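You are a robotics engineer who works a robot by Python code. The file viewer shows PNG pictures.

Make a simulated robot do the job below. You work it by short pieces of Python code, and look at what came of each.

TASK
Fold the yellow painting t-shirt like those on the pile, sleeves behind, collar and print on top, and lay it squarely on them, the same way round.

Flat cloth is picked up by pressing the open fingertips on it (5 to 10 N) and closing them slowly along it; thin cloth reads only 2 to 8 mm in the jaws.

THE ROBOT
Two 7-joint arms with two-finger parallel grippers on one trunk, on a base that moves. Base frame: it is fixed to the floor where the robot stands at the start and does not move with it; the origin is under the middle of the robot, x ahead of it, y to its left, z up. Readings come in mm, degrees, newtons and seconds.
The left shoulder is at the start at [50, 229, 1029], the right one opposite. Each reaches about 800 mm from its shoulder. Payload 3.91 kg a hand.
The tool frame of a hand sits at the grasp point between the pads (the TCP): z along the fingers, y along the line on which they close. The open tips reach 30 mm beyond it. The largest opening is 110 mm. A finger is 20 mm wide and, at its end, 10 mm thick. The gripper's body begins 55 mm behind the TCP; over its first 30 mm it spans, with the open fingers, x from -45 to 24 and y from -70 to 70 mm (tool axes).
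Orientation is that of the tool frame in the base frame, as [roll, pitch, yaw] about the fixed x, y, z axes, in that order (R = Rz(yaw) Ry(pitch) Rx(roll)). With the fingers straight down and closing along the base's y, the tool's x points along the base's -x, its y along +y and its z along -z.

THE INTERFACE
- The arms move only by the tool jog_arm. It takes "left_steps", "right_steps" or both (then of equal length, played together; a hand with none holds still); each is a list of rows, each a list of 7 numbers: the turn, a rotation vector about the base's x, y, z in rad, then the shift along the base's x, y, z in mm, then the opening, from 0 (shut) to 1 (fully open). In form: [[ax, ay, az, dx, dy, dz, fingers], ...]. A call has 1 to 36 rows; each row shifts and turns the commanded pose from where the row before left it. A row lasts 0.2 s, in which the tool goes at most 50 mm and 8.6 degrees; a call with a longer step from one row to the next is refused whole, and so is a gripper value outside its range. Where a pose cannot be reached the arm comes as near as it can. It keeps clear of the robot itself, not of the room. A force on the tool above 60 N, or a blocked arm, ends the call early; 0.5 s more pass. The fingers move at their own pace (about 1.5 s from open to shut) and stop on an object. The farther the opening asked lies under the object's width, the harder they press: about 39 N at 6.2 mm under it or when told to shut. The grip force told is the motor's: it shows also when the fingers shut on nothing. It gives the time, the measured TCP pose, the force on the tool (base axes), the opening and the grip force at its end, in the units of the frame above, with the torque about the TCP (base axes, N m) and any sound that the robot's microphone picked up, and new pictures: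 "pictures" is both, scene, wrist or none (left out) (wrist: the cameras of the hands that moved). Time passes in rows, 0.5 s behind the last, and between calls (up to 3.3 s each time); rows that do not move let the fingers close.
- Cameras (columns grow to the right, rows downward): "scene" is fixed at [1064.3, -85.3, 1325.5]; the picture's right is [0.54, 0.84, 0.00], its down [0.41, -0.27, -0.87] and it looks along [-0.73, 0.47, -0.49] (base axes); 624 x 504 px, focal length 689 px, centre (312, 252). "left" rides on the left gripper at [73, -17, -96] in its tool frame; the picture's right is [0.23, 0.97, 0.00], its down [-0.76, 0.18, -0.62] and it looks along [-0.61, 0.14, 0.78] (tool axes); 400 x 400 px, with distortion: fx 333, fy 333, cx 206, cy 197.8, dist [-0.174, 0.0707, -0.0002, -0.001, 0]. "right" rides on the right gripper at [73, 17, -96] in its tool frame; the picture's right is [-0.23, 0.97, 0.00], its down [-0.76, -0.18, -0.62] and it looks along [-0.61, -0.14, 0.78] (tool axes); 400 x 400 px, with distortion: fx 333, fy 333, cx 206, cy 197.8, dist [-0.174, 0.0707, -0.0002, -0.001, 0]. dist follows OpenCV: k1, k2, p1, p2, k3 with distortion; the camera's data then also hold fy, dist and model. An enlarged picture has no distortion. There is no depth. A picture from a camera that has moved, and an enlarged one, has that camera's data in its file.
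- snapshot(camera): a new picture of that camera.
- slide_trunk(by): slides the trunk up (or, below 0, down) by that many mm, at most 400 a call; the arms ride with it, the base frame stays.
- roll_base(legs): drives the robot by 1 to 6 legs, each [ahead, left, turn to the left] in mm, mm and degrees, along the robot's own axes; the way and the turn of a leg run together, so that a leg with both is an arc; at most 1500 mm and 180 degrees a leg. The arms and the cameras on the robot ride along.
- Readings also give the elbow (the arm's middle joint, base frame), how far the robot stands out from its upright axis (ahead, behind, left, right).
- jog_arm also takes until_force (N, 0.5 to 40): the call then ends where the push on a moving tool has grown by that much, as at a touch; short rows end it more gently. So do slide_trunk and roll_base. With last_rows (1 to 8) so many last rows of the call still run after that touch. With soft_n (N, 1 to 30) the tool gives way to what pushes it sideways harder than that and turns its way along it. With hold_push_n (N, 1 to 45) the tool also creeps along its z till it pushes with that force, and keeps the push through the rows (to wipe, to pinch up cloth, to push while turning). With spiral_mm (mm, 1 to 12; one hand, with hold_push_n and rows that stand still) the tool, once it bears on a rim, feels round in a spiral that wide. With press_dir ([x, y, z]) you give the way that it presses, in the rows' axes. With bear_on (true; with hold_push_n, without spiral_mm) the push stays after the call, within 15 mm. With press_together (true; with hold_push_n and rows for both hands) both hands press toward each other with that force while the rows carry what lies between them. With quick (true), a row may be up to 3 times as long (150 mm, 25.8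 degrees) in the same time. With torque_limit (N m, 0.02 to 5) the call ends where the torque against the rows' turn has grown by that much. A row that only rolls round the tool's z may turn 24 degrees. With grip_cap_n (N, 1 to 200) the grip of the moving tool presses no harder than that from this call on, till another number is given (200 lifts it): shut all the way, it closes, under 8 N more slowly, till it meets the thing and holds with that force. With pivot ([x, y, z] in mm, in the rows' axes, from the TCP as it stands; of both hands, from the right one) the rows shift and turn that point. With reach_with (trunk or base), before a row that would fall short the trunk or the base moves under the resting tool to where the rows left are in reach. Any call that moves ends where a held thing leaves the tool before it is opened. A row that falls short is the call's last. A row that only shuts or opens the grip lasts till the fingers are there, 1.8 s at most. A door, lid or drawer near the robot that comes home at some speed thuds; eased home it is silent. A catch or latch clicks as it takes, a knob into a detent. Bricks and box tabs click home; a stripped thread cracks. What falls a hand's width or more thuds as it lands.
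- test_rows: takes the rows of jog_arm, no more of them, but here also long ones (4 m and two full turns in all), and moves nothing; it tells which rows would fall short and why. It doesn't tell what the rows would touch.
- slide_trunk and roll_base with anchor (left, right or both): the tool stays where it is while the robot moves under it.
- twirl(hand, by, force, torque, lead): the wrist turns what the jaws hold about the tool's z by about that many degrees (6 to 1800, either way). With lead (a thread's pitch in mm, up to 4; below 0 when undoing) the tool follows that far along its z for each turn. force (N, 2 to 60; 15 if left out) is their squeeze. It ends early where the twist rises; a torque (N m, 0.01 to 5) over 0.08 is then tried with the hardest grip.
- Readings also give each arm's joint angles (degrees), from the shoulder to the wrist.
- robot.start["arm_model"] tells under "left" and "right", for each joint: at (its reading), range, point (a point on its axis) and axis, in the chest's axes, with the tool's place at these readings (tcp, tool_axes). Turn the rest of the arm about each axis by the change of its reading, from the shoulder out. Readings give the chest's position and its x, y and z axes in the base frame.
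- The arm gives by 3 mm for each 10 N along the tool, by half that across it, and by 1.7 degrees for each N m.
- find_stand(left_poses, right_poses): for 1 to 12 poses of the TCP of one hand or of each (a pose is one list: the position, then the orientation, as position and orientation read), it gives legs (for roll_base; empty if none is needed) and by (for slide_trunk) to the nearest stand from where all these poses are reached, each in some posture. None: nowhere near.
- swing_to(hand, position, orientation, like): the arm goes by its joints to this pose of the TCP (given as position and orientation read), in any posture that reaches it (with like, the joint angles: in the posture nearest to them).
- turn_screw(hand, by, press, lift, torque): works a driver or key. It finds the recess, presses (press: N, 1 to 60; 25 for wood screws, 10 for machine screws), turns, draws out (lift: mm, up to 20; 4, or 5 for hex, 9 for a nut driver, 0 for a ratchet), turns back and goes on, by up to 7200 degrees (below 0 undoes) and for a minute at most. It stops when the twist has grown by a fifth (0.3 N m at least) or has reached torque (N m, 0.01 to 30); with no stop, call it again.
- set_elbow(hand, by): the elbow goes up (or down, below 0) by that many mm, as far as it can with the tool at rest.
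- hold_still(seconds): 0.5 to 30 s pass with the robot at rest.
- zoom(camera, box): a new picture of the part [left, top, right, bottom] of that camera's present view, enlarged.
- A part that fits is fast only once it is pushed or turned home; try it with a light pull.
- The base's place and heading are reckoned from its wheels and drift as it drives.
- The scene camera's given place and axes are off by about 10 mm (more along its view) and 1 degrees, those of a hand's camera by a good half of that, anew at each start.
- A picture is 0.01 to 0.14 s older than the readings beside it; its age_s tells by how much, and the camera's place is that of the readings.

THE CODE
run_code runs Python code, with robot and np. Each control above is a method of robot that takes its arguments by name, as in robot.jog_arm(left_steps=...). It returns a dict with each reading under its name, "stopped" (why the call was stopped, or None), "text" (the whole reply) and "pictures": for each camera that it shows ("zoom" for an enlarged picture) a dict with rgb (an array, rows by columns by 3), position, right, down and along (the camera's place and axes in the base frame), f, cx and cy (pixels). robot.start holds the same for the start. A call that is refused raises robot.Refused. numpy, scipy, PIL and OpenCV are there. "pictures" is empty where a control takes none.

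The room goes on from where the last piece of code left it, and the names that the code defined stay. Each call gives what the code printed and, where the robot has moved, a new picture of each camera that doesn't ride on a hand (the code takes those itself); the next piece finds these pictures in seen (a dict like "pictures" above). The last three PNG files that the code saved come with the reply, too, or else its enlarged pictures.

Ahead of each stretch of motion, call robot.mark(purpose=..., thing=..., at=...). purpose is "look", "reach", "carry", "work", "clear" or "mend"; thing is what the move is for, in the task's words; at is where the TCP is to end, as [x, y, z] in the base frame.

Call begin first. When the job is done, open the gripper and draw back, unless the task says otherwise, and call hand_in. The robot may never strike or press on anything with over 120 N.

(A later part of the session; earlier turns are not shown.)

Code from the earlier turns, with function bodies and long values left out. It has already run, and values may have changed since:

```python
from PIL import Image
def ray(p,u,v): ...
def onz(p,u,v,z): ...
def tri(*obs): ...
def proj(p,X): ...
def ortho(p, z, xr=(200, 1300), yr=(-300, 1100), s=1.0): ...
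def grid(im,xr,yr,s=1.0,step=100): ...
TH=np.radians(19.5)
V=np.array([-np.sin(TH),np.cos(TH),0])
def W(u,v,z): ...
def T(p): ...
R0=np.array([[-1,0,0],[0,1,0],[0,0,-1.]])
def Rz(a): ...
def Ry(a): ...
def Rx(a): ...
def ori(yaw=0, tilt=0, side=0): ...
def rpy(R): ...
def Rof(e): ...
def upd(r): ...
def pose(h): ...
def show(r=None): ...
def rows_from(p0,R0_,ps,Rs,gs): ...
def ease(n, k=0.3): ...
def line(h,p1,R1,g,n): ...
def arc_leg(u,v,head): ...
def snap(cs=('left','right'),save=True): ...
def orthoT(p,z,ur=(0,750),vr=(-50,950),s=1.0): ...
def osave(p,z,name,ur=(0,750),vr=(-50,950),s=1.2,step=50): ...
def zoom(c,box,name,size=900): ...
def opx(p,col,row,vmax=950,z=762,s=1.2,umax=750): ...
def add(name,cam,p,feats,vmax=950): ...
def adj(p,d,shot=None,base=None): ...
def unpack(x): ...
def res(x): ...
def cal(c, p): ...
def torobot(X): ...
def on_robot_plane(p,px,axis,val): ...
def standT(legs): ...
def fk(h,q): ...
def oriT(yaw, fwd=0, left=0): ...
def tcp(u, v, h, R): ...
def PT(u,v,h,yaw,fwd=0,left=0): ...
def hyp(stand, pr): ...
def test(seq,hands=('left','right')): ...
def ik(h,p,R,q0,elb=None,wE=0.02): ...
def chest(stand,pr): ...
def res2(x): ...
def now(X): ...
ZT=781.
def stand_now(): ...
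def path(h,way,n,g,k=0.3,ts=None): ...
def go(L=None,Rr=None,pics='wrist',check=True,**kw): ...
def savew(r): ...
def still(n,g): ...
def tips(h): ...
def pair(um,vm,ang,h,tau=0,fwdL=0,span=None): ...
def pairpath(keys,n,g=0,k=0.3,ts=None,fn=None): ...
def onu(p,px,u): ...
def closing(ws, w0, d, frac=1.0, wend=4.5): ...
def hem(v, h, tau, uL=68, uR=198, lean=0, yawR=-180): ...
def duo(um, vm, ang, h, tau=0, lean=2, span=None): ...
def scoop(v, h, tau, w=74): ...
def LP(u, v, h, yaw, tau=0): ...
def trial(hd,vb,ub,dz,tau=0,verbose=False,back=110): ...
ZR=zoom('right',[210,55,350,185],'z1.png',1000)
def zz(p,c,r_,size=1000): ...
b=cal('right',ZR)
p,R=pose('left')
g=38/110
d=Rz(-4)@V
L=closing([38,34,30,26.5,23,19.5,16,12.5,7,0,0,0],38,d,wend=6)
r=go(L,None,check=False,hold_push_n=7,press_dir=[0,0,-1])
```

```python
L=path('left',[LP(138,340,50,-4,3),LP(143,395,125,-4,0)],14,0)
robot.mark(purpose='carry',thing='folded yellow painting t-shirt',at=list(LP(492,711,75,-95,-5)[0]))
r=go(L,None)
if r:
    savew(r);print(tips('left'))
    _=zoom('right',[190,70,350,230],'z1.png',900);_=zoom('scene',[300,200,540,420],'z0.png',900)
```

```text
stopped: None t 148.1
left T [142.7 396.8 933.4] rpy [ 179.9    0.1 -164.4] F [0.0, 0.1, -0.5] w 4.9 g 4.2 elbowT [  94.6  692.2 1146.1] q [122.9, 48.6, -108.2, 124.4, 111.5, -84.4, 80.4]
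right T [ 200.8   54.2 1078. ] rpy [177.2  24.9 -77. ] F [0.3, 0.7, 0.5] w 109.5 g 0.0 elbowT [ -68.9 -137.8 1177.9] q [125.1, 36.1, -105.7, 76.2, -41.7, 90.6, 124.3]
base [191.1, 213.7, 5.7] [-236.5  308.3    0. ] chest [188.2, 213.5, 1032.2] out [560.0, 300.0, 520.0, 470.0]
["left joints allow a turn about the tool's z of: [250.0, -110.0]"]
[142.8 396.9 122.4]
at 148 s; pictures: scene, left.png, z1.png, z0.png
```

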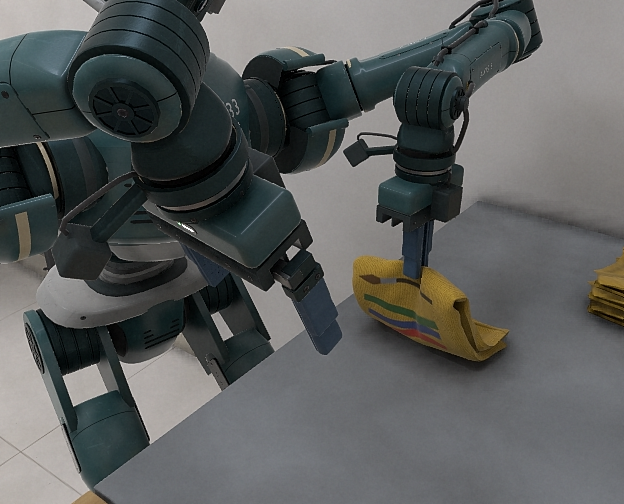

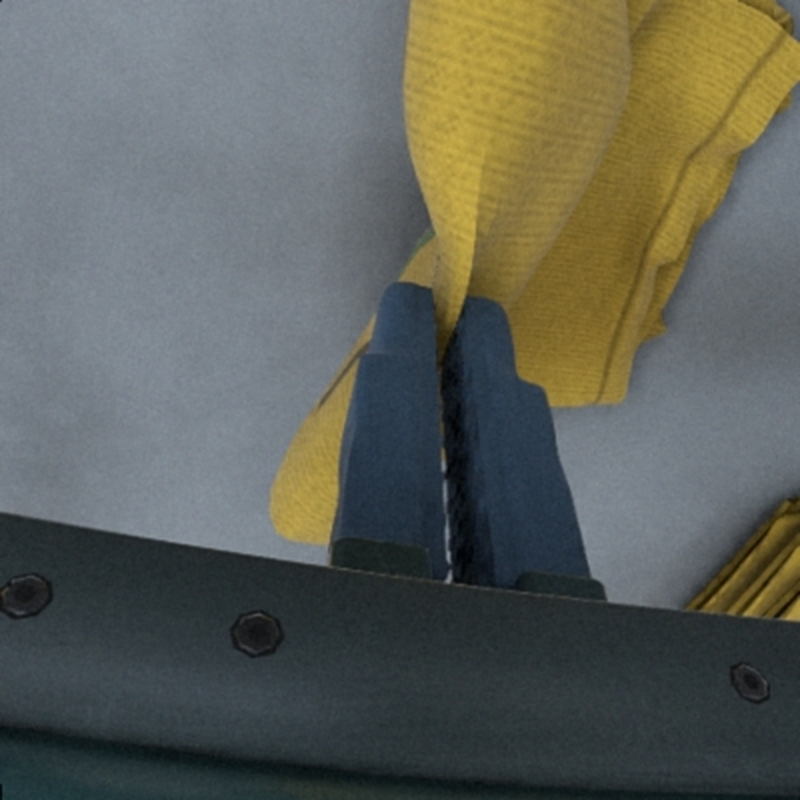

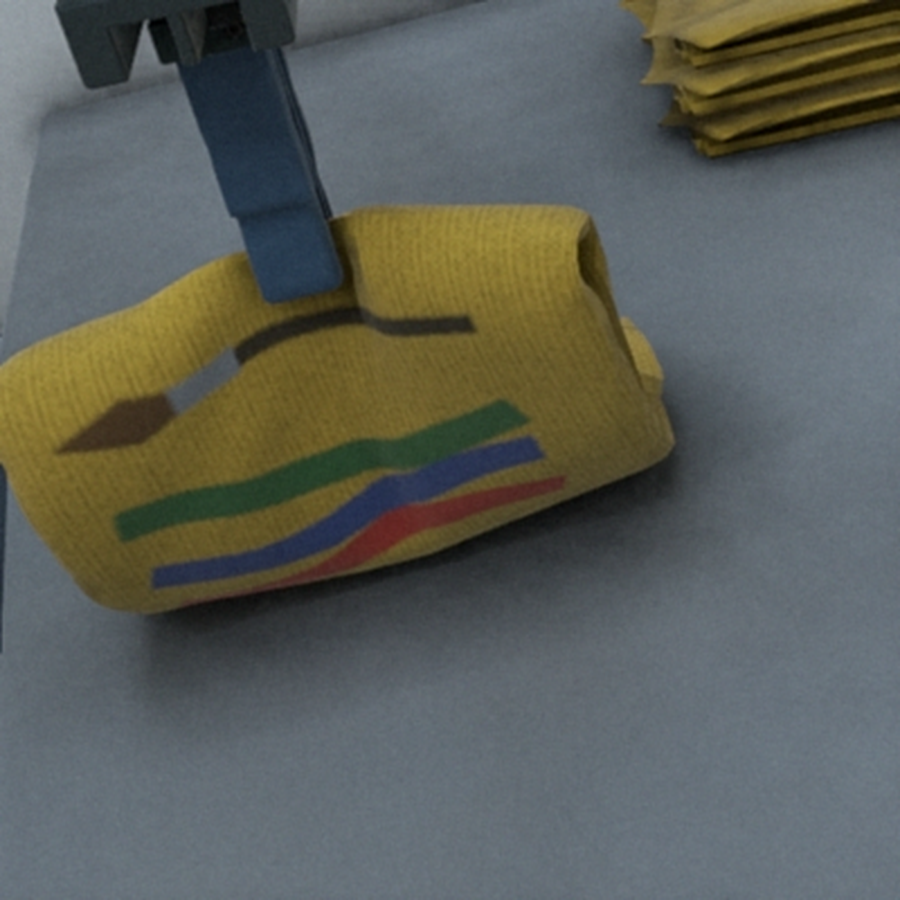

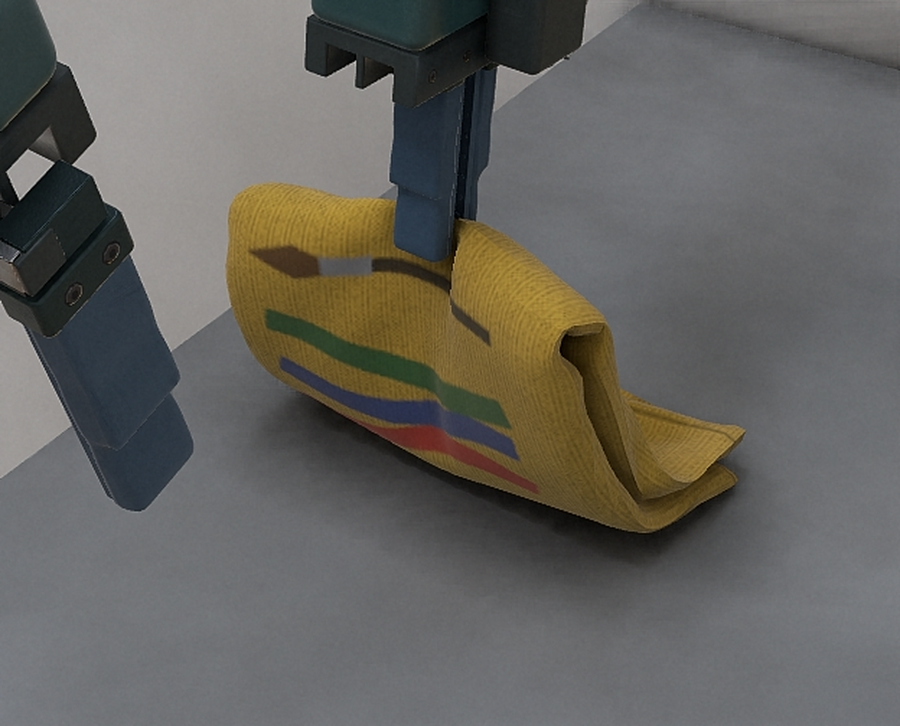

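```python
L=path('left',[LP(155,440,160,-4,0)],7,0)
r=go(L,None,pics=None,grip_cap_n=20)
if r:
    print(tips('left'))
    _=zoom('scene',[300,150,560,400],'z0.png',900)
```

```text
stopped: None t 150.0
left T [155.8 440.2 970.3] rpy [-179.8   -0.3 -164.4] F [0.3, 0.2, -0.8] w 3.8 g 20.9 elbowT [  66.5  726.6 1143. ] q [127.9, 56.3, -107.7, 121.8, 115.2, -91.7, 72.0]
right T [ 200.9   54.1 1077.9] rpy [177.2  24.9 -77. ] F [0.2, 0.7, 0.3] w 109.5 g 0.1 elbowT [ -68.9 -137.8 1177.9] q [125.1, 36.1, -105.7, 76.3, -41.7, 90.6, 124.3]
base [191.1, 213.7, 5.7] [-236.5  308.3    0. ] chest [188.3, 213.5, 1032.3] out [560.0, 300.0, 540.0, 470.0]
["left joints allow a turn about the tool's z of: [250.0, -110.0]"]
[155.6 440.2 159.3]
at 150 s; pictures: scene, z0.png
```

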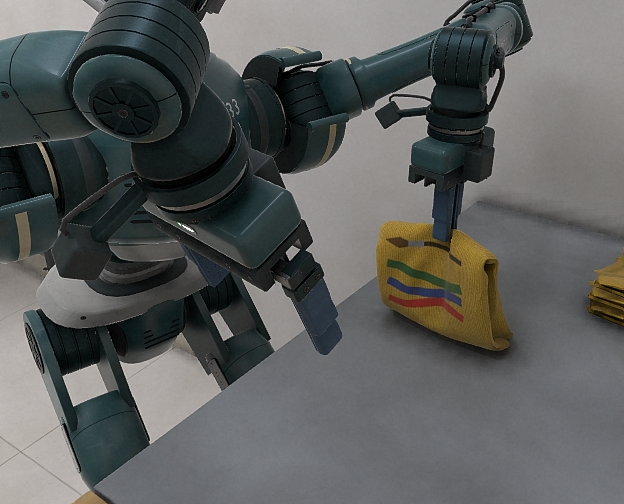

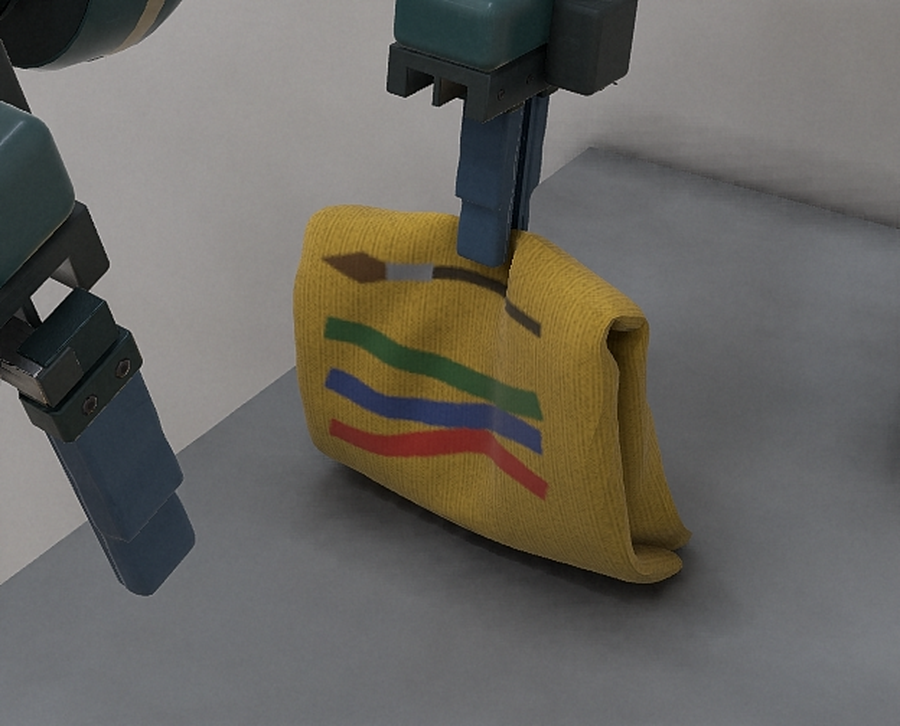

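```python
r=upd(robot.slide_trunk(by=90));show(r);print(tips('left'))
ZS2=zoom('scene',[330,110,570,380],'z0.png',900)
ZR2=zoom('right',[170,100,340,290],'z1.png',900)
PP=snap(('left',))
```

```text
stopped: None t 152.0
left T [ 155.8  439.9 1059.5] rpy [-179.9   -0.3 -164.4] F [0.2, 0.2, -0.5] w 3.8 g 21.0 elbowT [  66.2  726.6 1234. ] q [127.6, 56.3, -107.8, 122.0, 114.9, -91.4, 72.1]
right T [ 201.5   54.  1167. ] rpy [177.2  24.9 -77. ] F [0.0, 0.5, 0.4] w 109.5 g 0.0 elbowT [ -68.9 -137.9 1268. ] q [124.8, 36.2, -105.6, 76.5, -42.0, 90.4, 124.4]
base [191.1, 213.7, 5.7] [-236.5  308.3    0. ] chest [188.4, 213.7, 1123.4] out [560.0, 300.0, 540.0, 470.0]
[155.6 439.9 248.5]
at 153 s; pictures: scene, z0.png, z1.png, left.png
```

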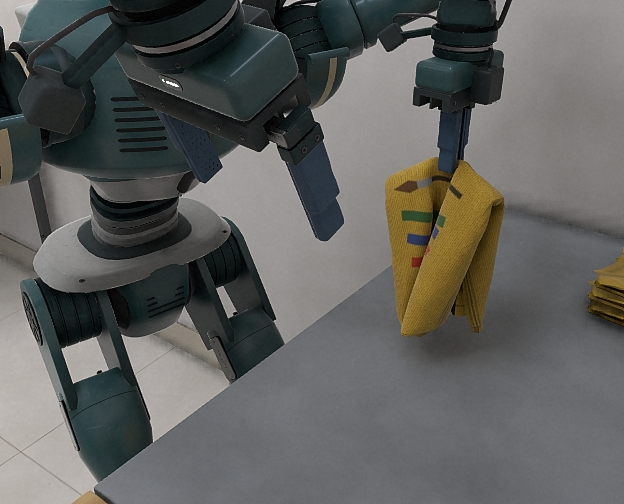

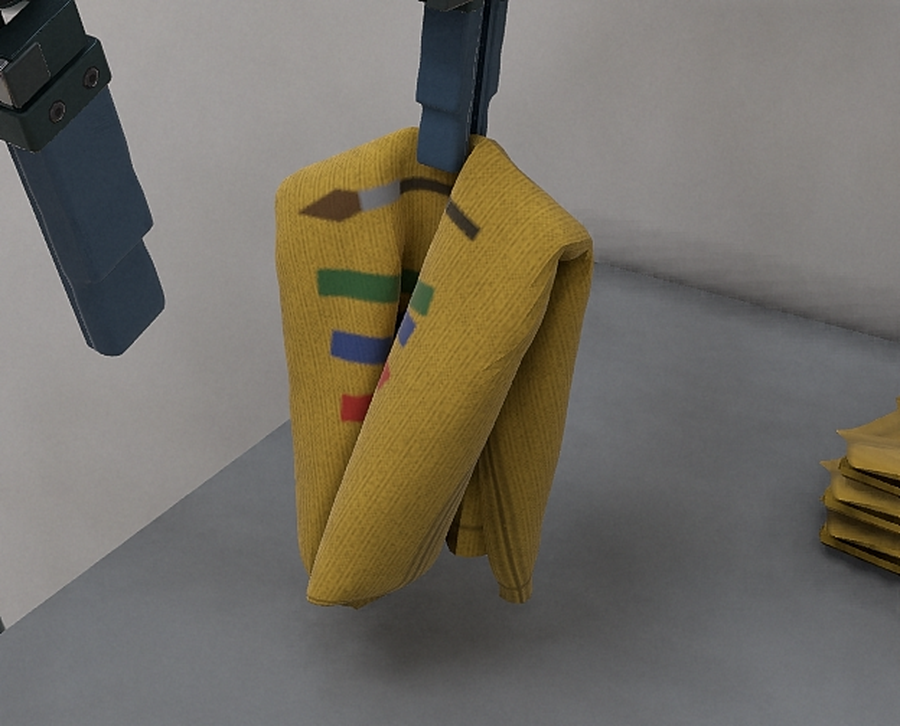

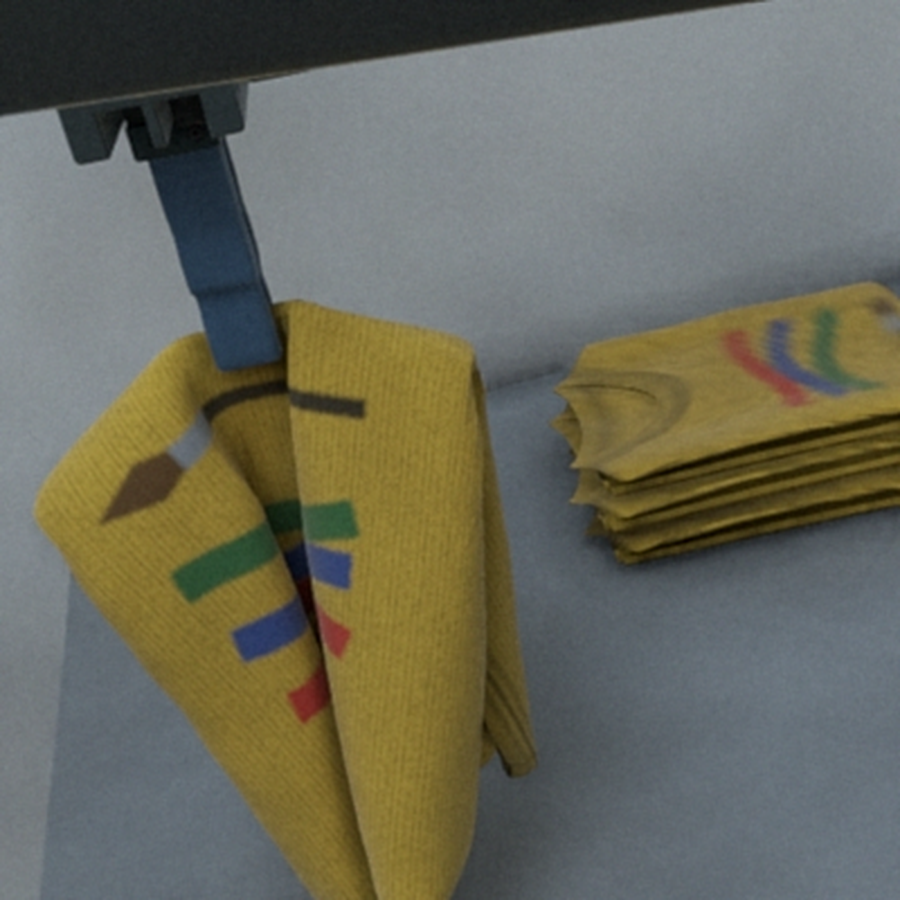

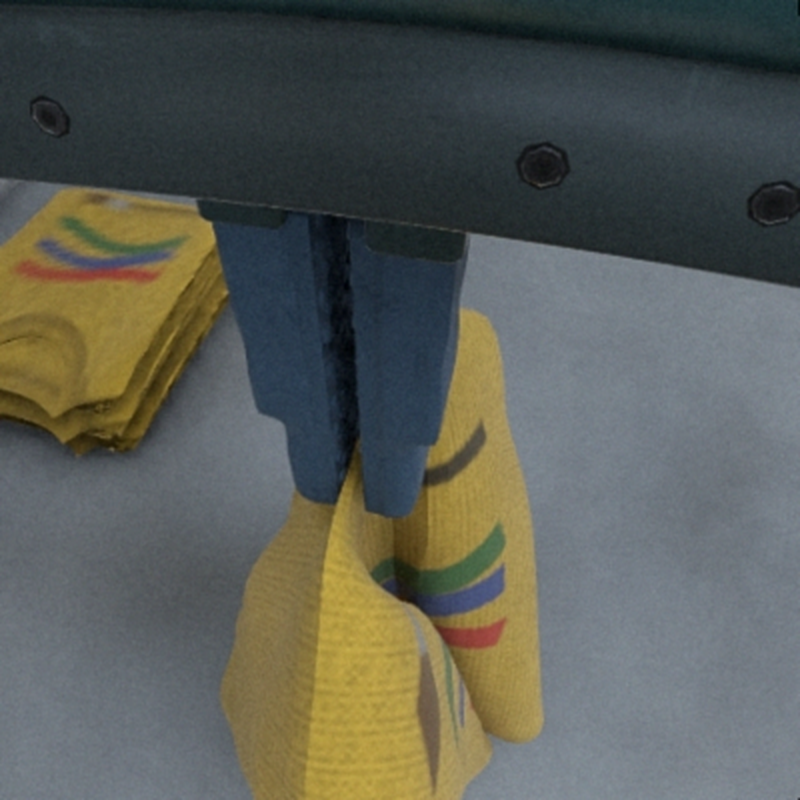

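```python
ZR3=zoom('right',[200,60,380,240],'z1.png',1000)
ZS3=zoom('scene',[370,140,520,350],'z0.png',1000)
p=robot.zoom(camera='left',box=[100,0,330,230])['pictures']['zoom'];ZL3=p
Image.fromarray(p['rgb']).rotate(180).resize((900,900),Image.LANCZOS).save('z2.png')
a=cal('scene',ZS2);b=cal('right',ZR2);k=624/900
for nm,pa,pb in [('finger',(441,168),(250,367)),('brush tip',(298,212),(101,523)),('brush end',(475,234),(364,409)),('far corner',(575,243),(474,350)),('near corner',(277,190),(37,510)),('green near',(318,282),(180,587)),('hem far',(518,601),(522,775))]:
    x,e=tri((a,pa[0]*k,pa[1]*k),(b,*zz(ZR2,*pb,900)));print(nm,T(x)-[0,0,ZT],e)
print(tips('left'))
```

```text
finger [157.5 432.3 249.8] [0.7, 0.7]
brush tip [101.9 406.4 222.8] [1.5, 1.5]
brush end [188.8 406.3 236.5] [0.5, 0.5]
far corner [228.4 417.3 240.5] [0.9, 0.9]
near corner [ 83.2 418.5 225.9] [0.4, 0.4]
green near [118.7 399.  196.5] [0.8, 0.8]
hem far [211.7 446.9  39. ] [2.2, 2.2]
[155.6 439.9 248.5]
at 154 s; pictures: z1.png, z0.png, z2.png
```

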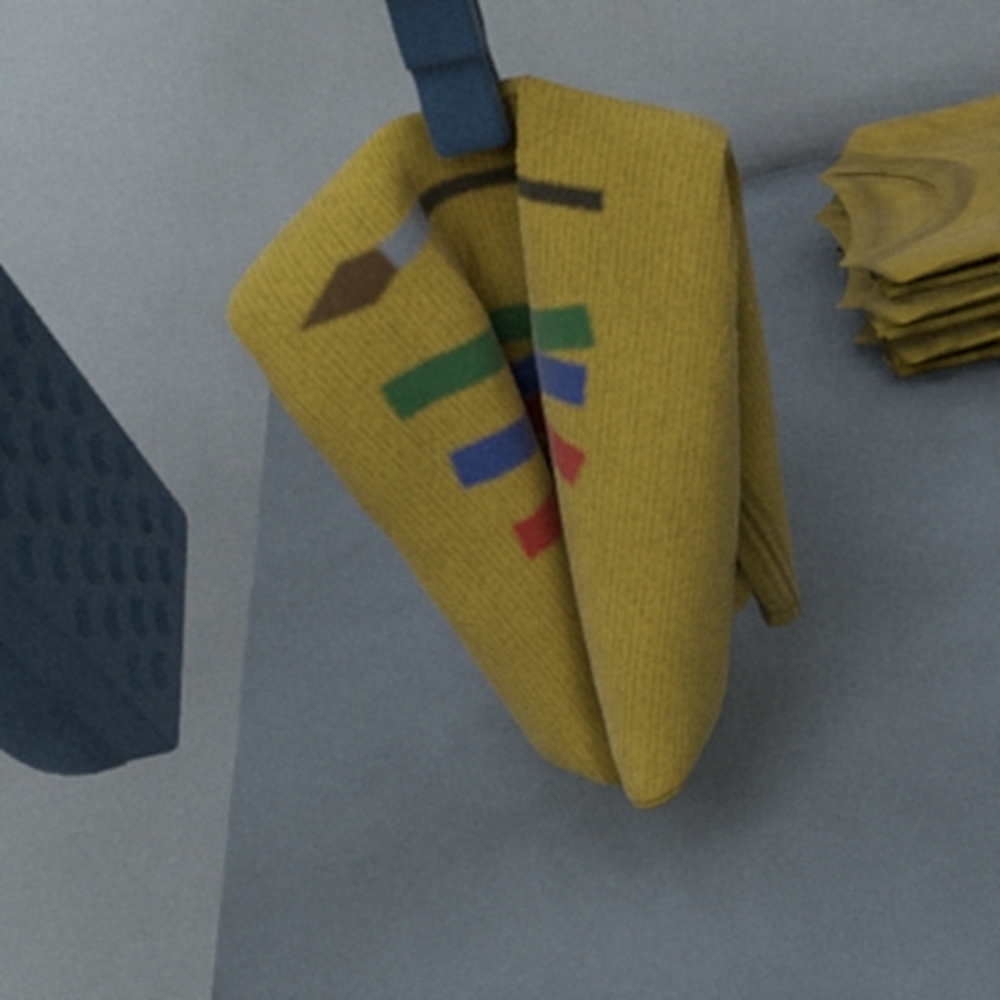

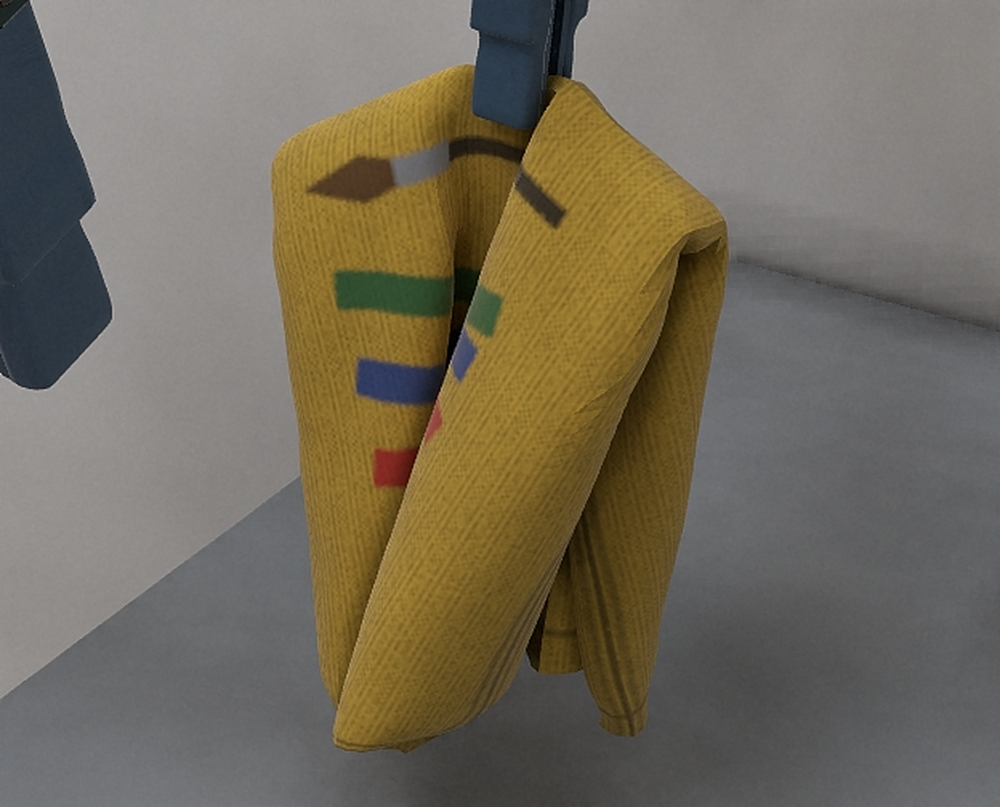

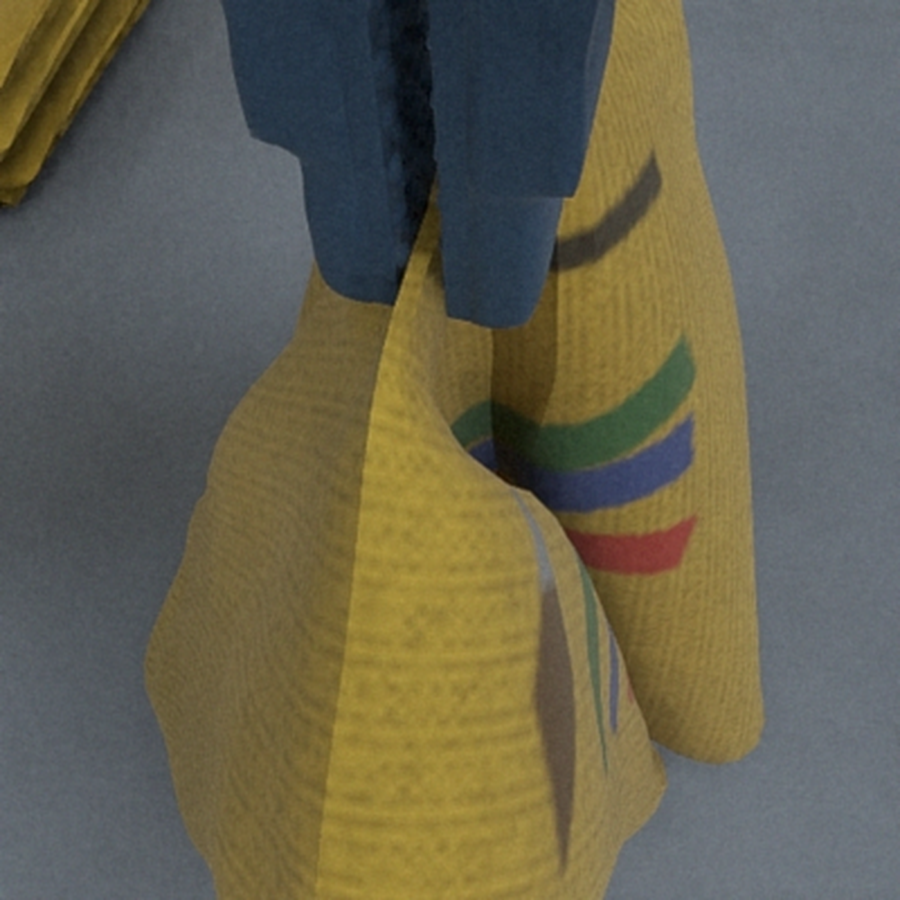

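```python
def LX(u,v,h,psi,th=0,tau=0):
    R=Rz(np.degrees(TH)+psi)@Rx(tau)@Ry(-th)@R0;return tcp(u,v,h,R),R
def RX(u,v,h,psi,loc,lam,dl=0,tau=0):
    M=Rz(np.degrees(TH)+psi)@Rx(tau);R=M@Rz(dl)@Ry(lam)@Rz(-180)@R0
    return W(u,v,ZT+h)+M@np.array(loc,float)-30*R[:,2],R
st=stand_now();st=st[:3]+(0,)  # same trunk height as now
C0=(100,250,250,-45)
def far(th,rel=(56,0,-2)): return Ry(-th)@np.array(rel,float)
seq=[(st,LX(*C0),RX(*C0,(120,-30,22),60,-14)),(st,LX(*C0),RX(*C0,(52,-13,-20),60,-14)),
     (st,LX(*C0,14),RX(*C0,far(14),29,0)),(st,LX(*C0,30),RX(*C0,far(30),13,0)),
     (st,LX(140,290,180,-45,25),RX(140,290,180,-45,far(25),18)),(st,LX(190,340,110,-38,12),RX(190,340,110,-38,far(12),31))]
print(test(seq))
for c0 in [(100,250,250,-60),(110,300,250,-70),(110,400,250,-75)]:
    d=Rz(c0[3])@np.array([0,1,0]);c1=(c0[0]+55*d[0],c0[1]+55*d[1],180,c0[3]);c2=(c0[0]+125*d[0],c0[1]+125*d[1],110,c0[3]+7)
    seq=[(st,LX(*c0),RX(*c0,(120,-30,22),60,-14)),(st,LX(*c0),RX(*c0,(52,-13,-20),60,-14)),
     (st,LX(*c0,14),RX(*c0,far(14),29,0)),(st,LX(*c0,30),RX(*c0,far(30),13,0)),(st,LX(*c1,25),RX(*c1,far(25),18)),(st,LX(*c2,12),RX(*c2,far(12),31))]
    print(c0,test(seq))
```

```text
every row is in reach
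(100, 250, 250, -60) every row is in reach
(110, 300, 250, -70) every row is in reach
(110, 400, 250, -75) every row is in reach
at 154 s; pictures: scene
```

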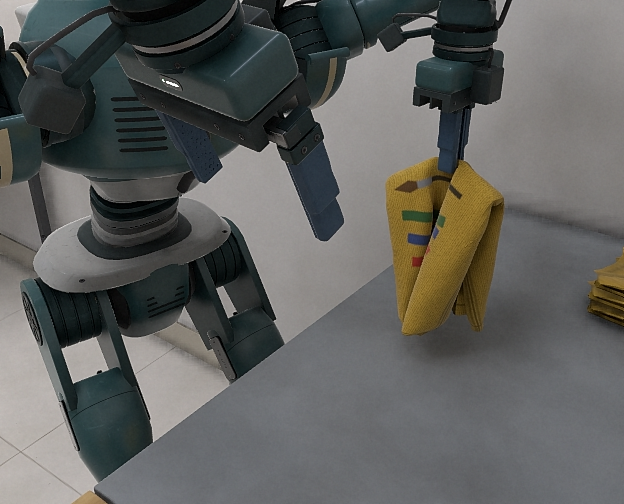

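```python
C0=(100,255,252,-42)
L=path('left',[LX(*C0)],20,0,k=0.4)
Rr=path('right',[RX(*C0,(135,-34,30),60,-14)],20,62/110,k=0.4)
robot.mark(purpose='mend',thing='buckled yellow painting t-shirt',at=list(RX(*C0,(52,-13,-20),60,-14)[0]))
r=go(L,Rr)
if r:
    r=upd(robot.hold_still(seconds=0.5));PQ=snap(save=False);savew({'pictures':PQ});print(tips('left'),tips('right'))
```

```text
stopped: None t 158.7
left T [  99.4  254.6 1063.1] rpy [179.9   0.  157.5] F [0.0, 0.4, -0.6] w 3.8 g 20.6 elbowT [ 131.   552.9 1273.9] q [121.2, 21.0, -97.3, 110.7, 118.7, -84.3, 57.4]
right T [ 191.8  118.1 1079.2] rpy [179.7  59.9 -37. ] F [-0.8, 1.1, 1.2] w 62.3 g 0.2 elbowT [  -0.7 -116.2 1158.9] q [97.8, 28.6, -94.1, 64.7, -23.8, 100.8, 86.8]
base [191.1, 213.7, 5.7] [-236.5  308.3    0. ] chest [188.3, 213.4, 1122.2] out [640.0, 300.0, 380.0, 420.0]
["left joints allow a turn about the tool's z of: [240.0, -150.0]", "right joints allow a turn about the tool's z of: [110.0, -270.0]"]
[ 99.4 254.9 252. ] [177.4 140.  283. ]
at 160 s; pictures: scene, left.png, right.png
```

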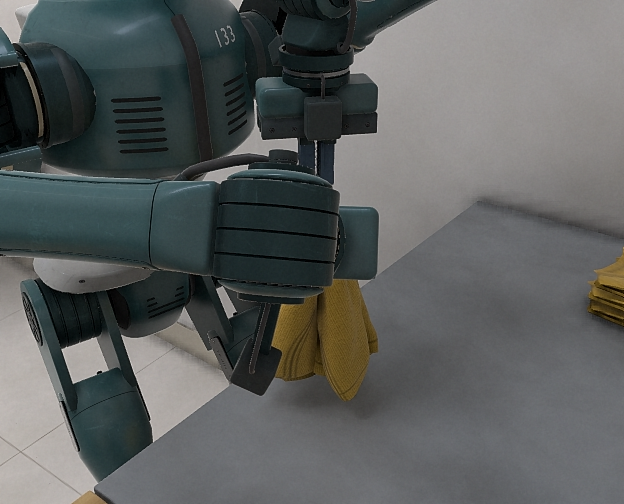

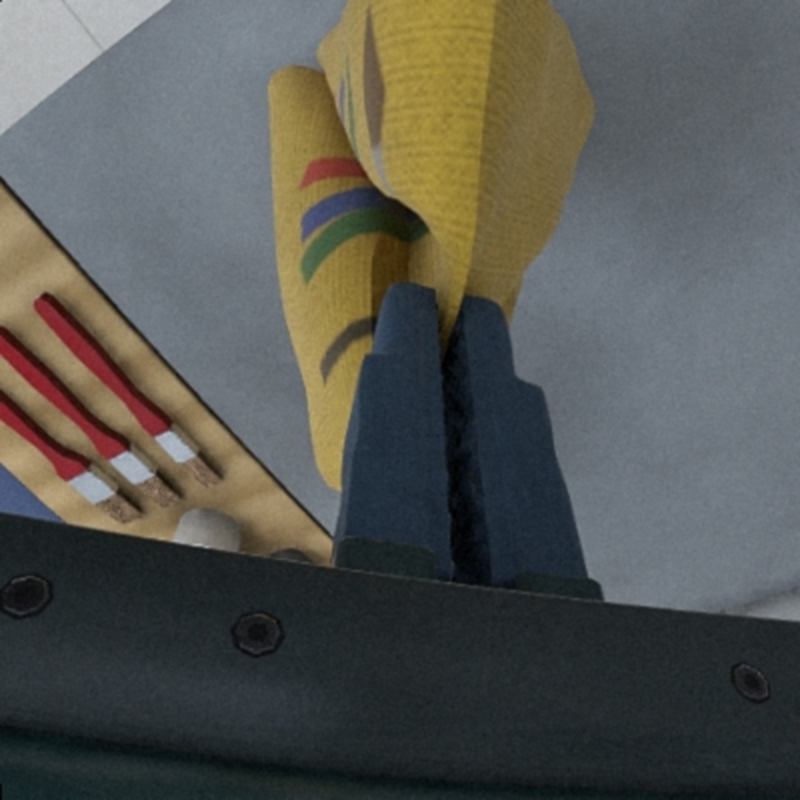

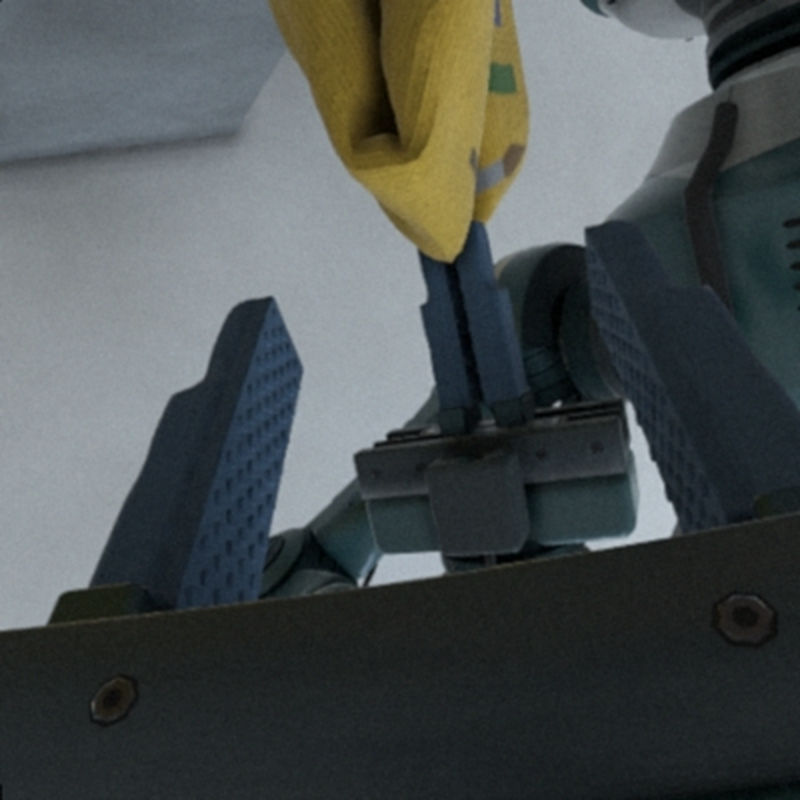

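```python
a=cal('left',PQ['left']);b=cal('right',PQ['right'])
M=Rz(np.degrees(TH)+C0[3]);o=pose('left')[0]+30*pose('left')[1][:,2]
loc=lambda X:M.T@(X-o)
for l in[(74,-18,-8),(0,0,0),(0,0,15),(56,-13,2)]:
    print(l,proj(b,o+M@np.array(l))[0]*2,proj(a,o+M@np.array(l))[0]*2)
for nm,pa,pb in[('brush end',(326,378),(474,158)),('ferrule',(376,160),(492,176))]:
    x,e=tri((a,pa[0]/2,pa[1]/2),(b,pb[0]/2,pb[1]/2));print(nm,loc(x),e)
def onx(p,px,xl):
    oo,d=ray(p,*px);oo=loc(oo);d=M.T@d;return oo+d*(xl-oo[0])/d[0]
for nm,px in[('end hem side',(345,165)),('end top',(385,168)),('end print side',(428,140)),('peak',(447,260))]:
    print(nm,[onx(b,(px[0]/2,px[1]/2),x) for x in(20,55,74)])
_=zoom('right',[150,0,290,140],'z0.png',900)
```

```text
(74, -18, -8) [427.7 167.9] [318.  506.6]
(0, 0, 0) [452.  222.1] [436.7 329.5]
(0, 0, 15) [459.5 258.2] [439.  368.4]
(56, -13, 2) [438.6 209.4] [340.9 493.5]
brush end [ 31.5 -22.2 -16. ] [0.2, 0.2]
ferrule [-28.3 -17.3 -19.1] [3.3, 3.3]
end hem side [array([ 20. ,  32.4, -30.2]), array([ 55. ,  16.6, -21.1]), array([ 74. ,   8. , -16.2])]
end top [array([ 20. ,  16. , -24.3]), array([ 55. ,   2.5, -16.1]), array([ 74. ,  -4.8, -11.6])]
end print side [array([ 20. ,  -3.4, -29.8]), array([ 55. , -14.1, -20.8]), array([ 74. , -19.9, -15.9])]
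peak [array([20. , -0.9, 16. ]), array([ 55. , -11.9,  18.4]), array([ 74. , -17.9,  19.8])]
at 160 s; pictures: z0.png
```

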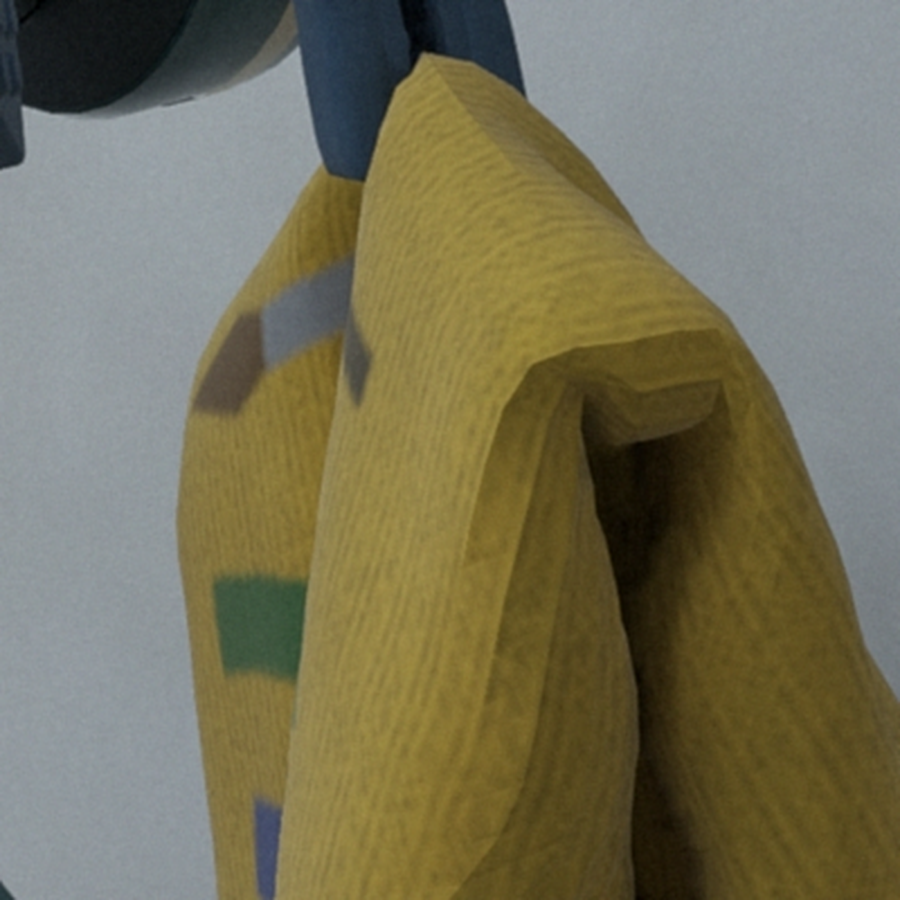

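```python
Rr=path('right',[RX(*C0,(90,-12,-2),60,-9),RX(*C0,(50,-6,-26),60,-8)],10,70/110)
r=go(None,Rr)
if r:
    savew(r);p=robot.snapshot(camera='left')['pictures']['left'];Image.fromarray(p['rgb']).resize((800,800),Image.LANCZOS).save('left.png')
```

```text
stopped: None t 162.1
left T [  99.6  254.8 1063.3] rpy [179.9   0.1 157.5] F [0.1, 0.2, -0.9] w 3.8 g 20.0 elbowT [ 130.1  553.4 1271.1] q [121.6, 21.1, -96.9, 110.3, 119.3, -84.8, 57.2]
right T [ 149.2  197.2 1022. ] rpy [-179.8   60.   -30.1] F [-0.5, 1.1, 1.5] w 70.3 g 0.1 elbowT [  11.3 -102.8 1139. ] q [94.7, 25.4, -97.4, 78.4, -24.7, 88.5, 85.6]
base [191.1, 213.7, 5.7] [-236.5  308.3    0. ] chest [188.5, 213.7, 1117.5] out [590.0, 300.0, 380.0, 410.0]
["right joints allow a turn about the tool's z of: [120.0, -280.0]"]
at 162 s; pictures: scene, right.png, left.png
```

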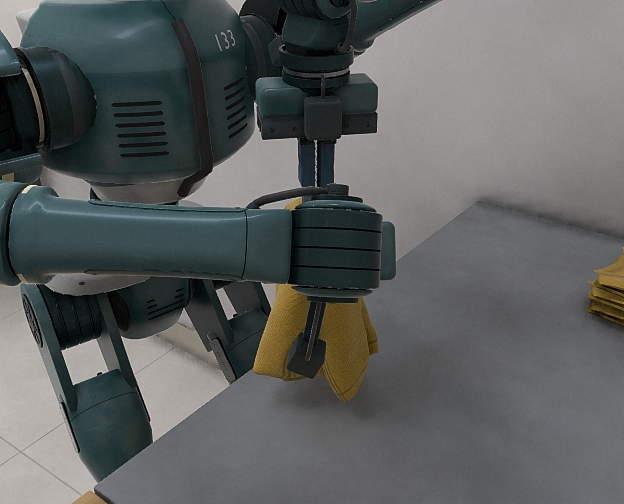

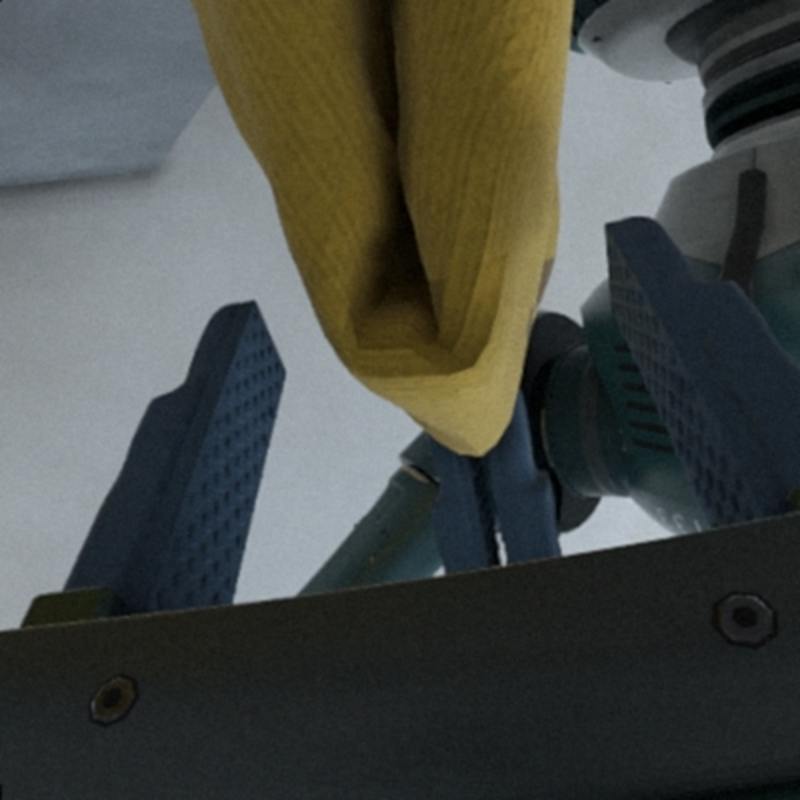

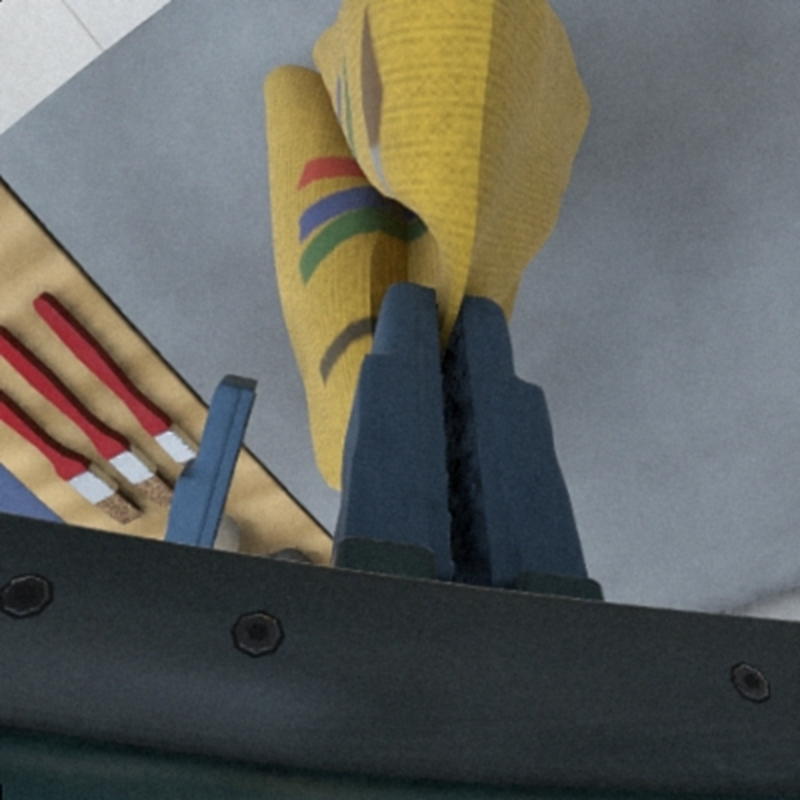

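```python
r=go(None,still(0,[40/110,20/110,0,0]),check=False,pics=None,grip_cap_n=15)
def XP(u,v,h,psi,th,f=1.0,tau=0):
    # f: 0 = as gripped, 1 = fold line straight
    rel=np.array([50,-6,-26.])*(1-f)+np.array([62,0,-2.])*f+np.array([2,0,-1.])*4*f*(1-f)
    return LX(u,v,h,psi,th,tau),RX(u,v,h,psi,Ry(-th)@rel,60-24*f-th,-8*(1-f),tau)
L,Rr=pairpath([(*C0,0,0),(*C0,6,1),(100,255,256,-42,28,1)],20,fn=XP,ts=[0,1,1.9])
robot.mark(purpose='mend',thing='buckled yellow painting t-shirt',at=list(XP(100,255,256,-42,28,1)[1][0]))
r=go(L,Rr)
if r:
    savew(r);_=zoom('scene',[200,130,460,420],'z0.png',1000)
```

```text
stopped: None t 166.7
left T [  99.5  254.8 1063.1] rpy [179.9   0.1 157.5] F [0.0, 0.3, -0.6] w 3.8 g 20.6 elbowT [ 130.1  553.4 1271.1] q [121.6, 21.1, -96.9, 110.3, 119.3, -84.8, 57.2]
right T [ 149.5  197.1 1021.9] rpy [-179.8   59.9  -30.1] F [-0.5, 1.0, 1.4] w 7.0 g 20.3 elbowT [  11.3 -102.8 1139. ] q [94.7, 25.4, -97.4, 78.4, -24.8, 88.5, 85.6]
base [191.1, 213.7, 5.7] [-236.5  308.3    0. ] chest [188.4, 213.7, 1117.5] out [590.0, 300.0, 380.0, 410.0]
["right joints allow a turn about the tool's z of: [110.0, -280.0]"]
left max step [1.7 3.3] start off [-0.4 -0.4  0.1]
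right max step [6.2 4.5] start off [-0.3 -0.2 -0.1]
stopped: None t 171.2
left T [  89.   263.8 1064. ] rpy [180.   27.8 157.4] F [0.2, 0.3, -0.4] w 3.8 g 20.9 elbowT [ 109.1  607.5 1284.1] q [127.6, 30.6, -97.2, 133.0, 95.0, -69.2, 75.7]
right T [ 144.9  214.8 1094.1] rpy [179.9   8.4 -22.2] F [-0.3, 0.3, -0.3] w 6.6 g 19.7 elbowT [  -7.7  -49.1 1277. ] q [122.7, 16.0, -101.0, 90.6, -50.4, 87.6, 99.5]
base [191.1, 213.7, 5.7] [-236.5  308.3    0. ] chest [188.2, 213.5, 1116.7] out [490.0, 300.0, 430.0, 360.0]
["left joints allow a turn about the tool's z of: [240.0, -120.0]", "right joints allow a turn about the tool's z of: [110.0, -280.0]"]
at 172 s; pictures: scene, right.png, left.png, z0.png
```

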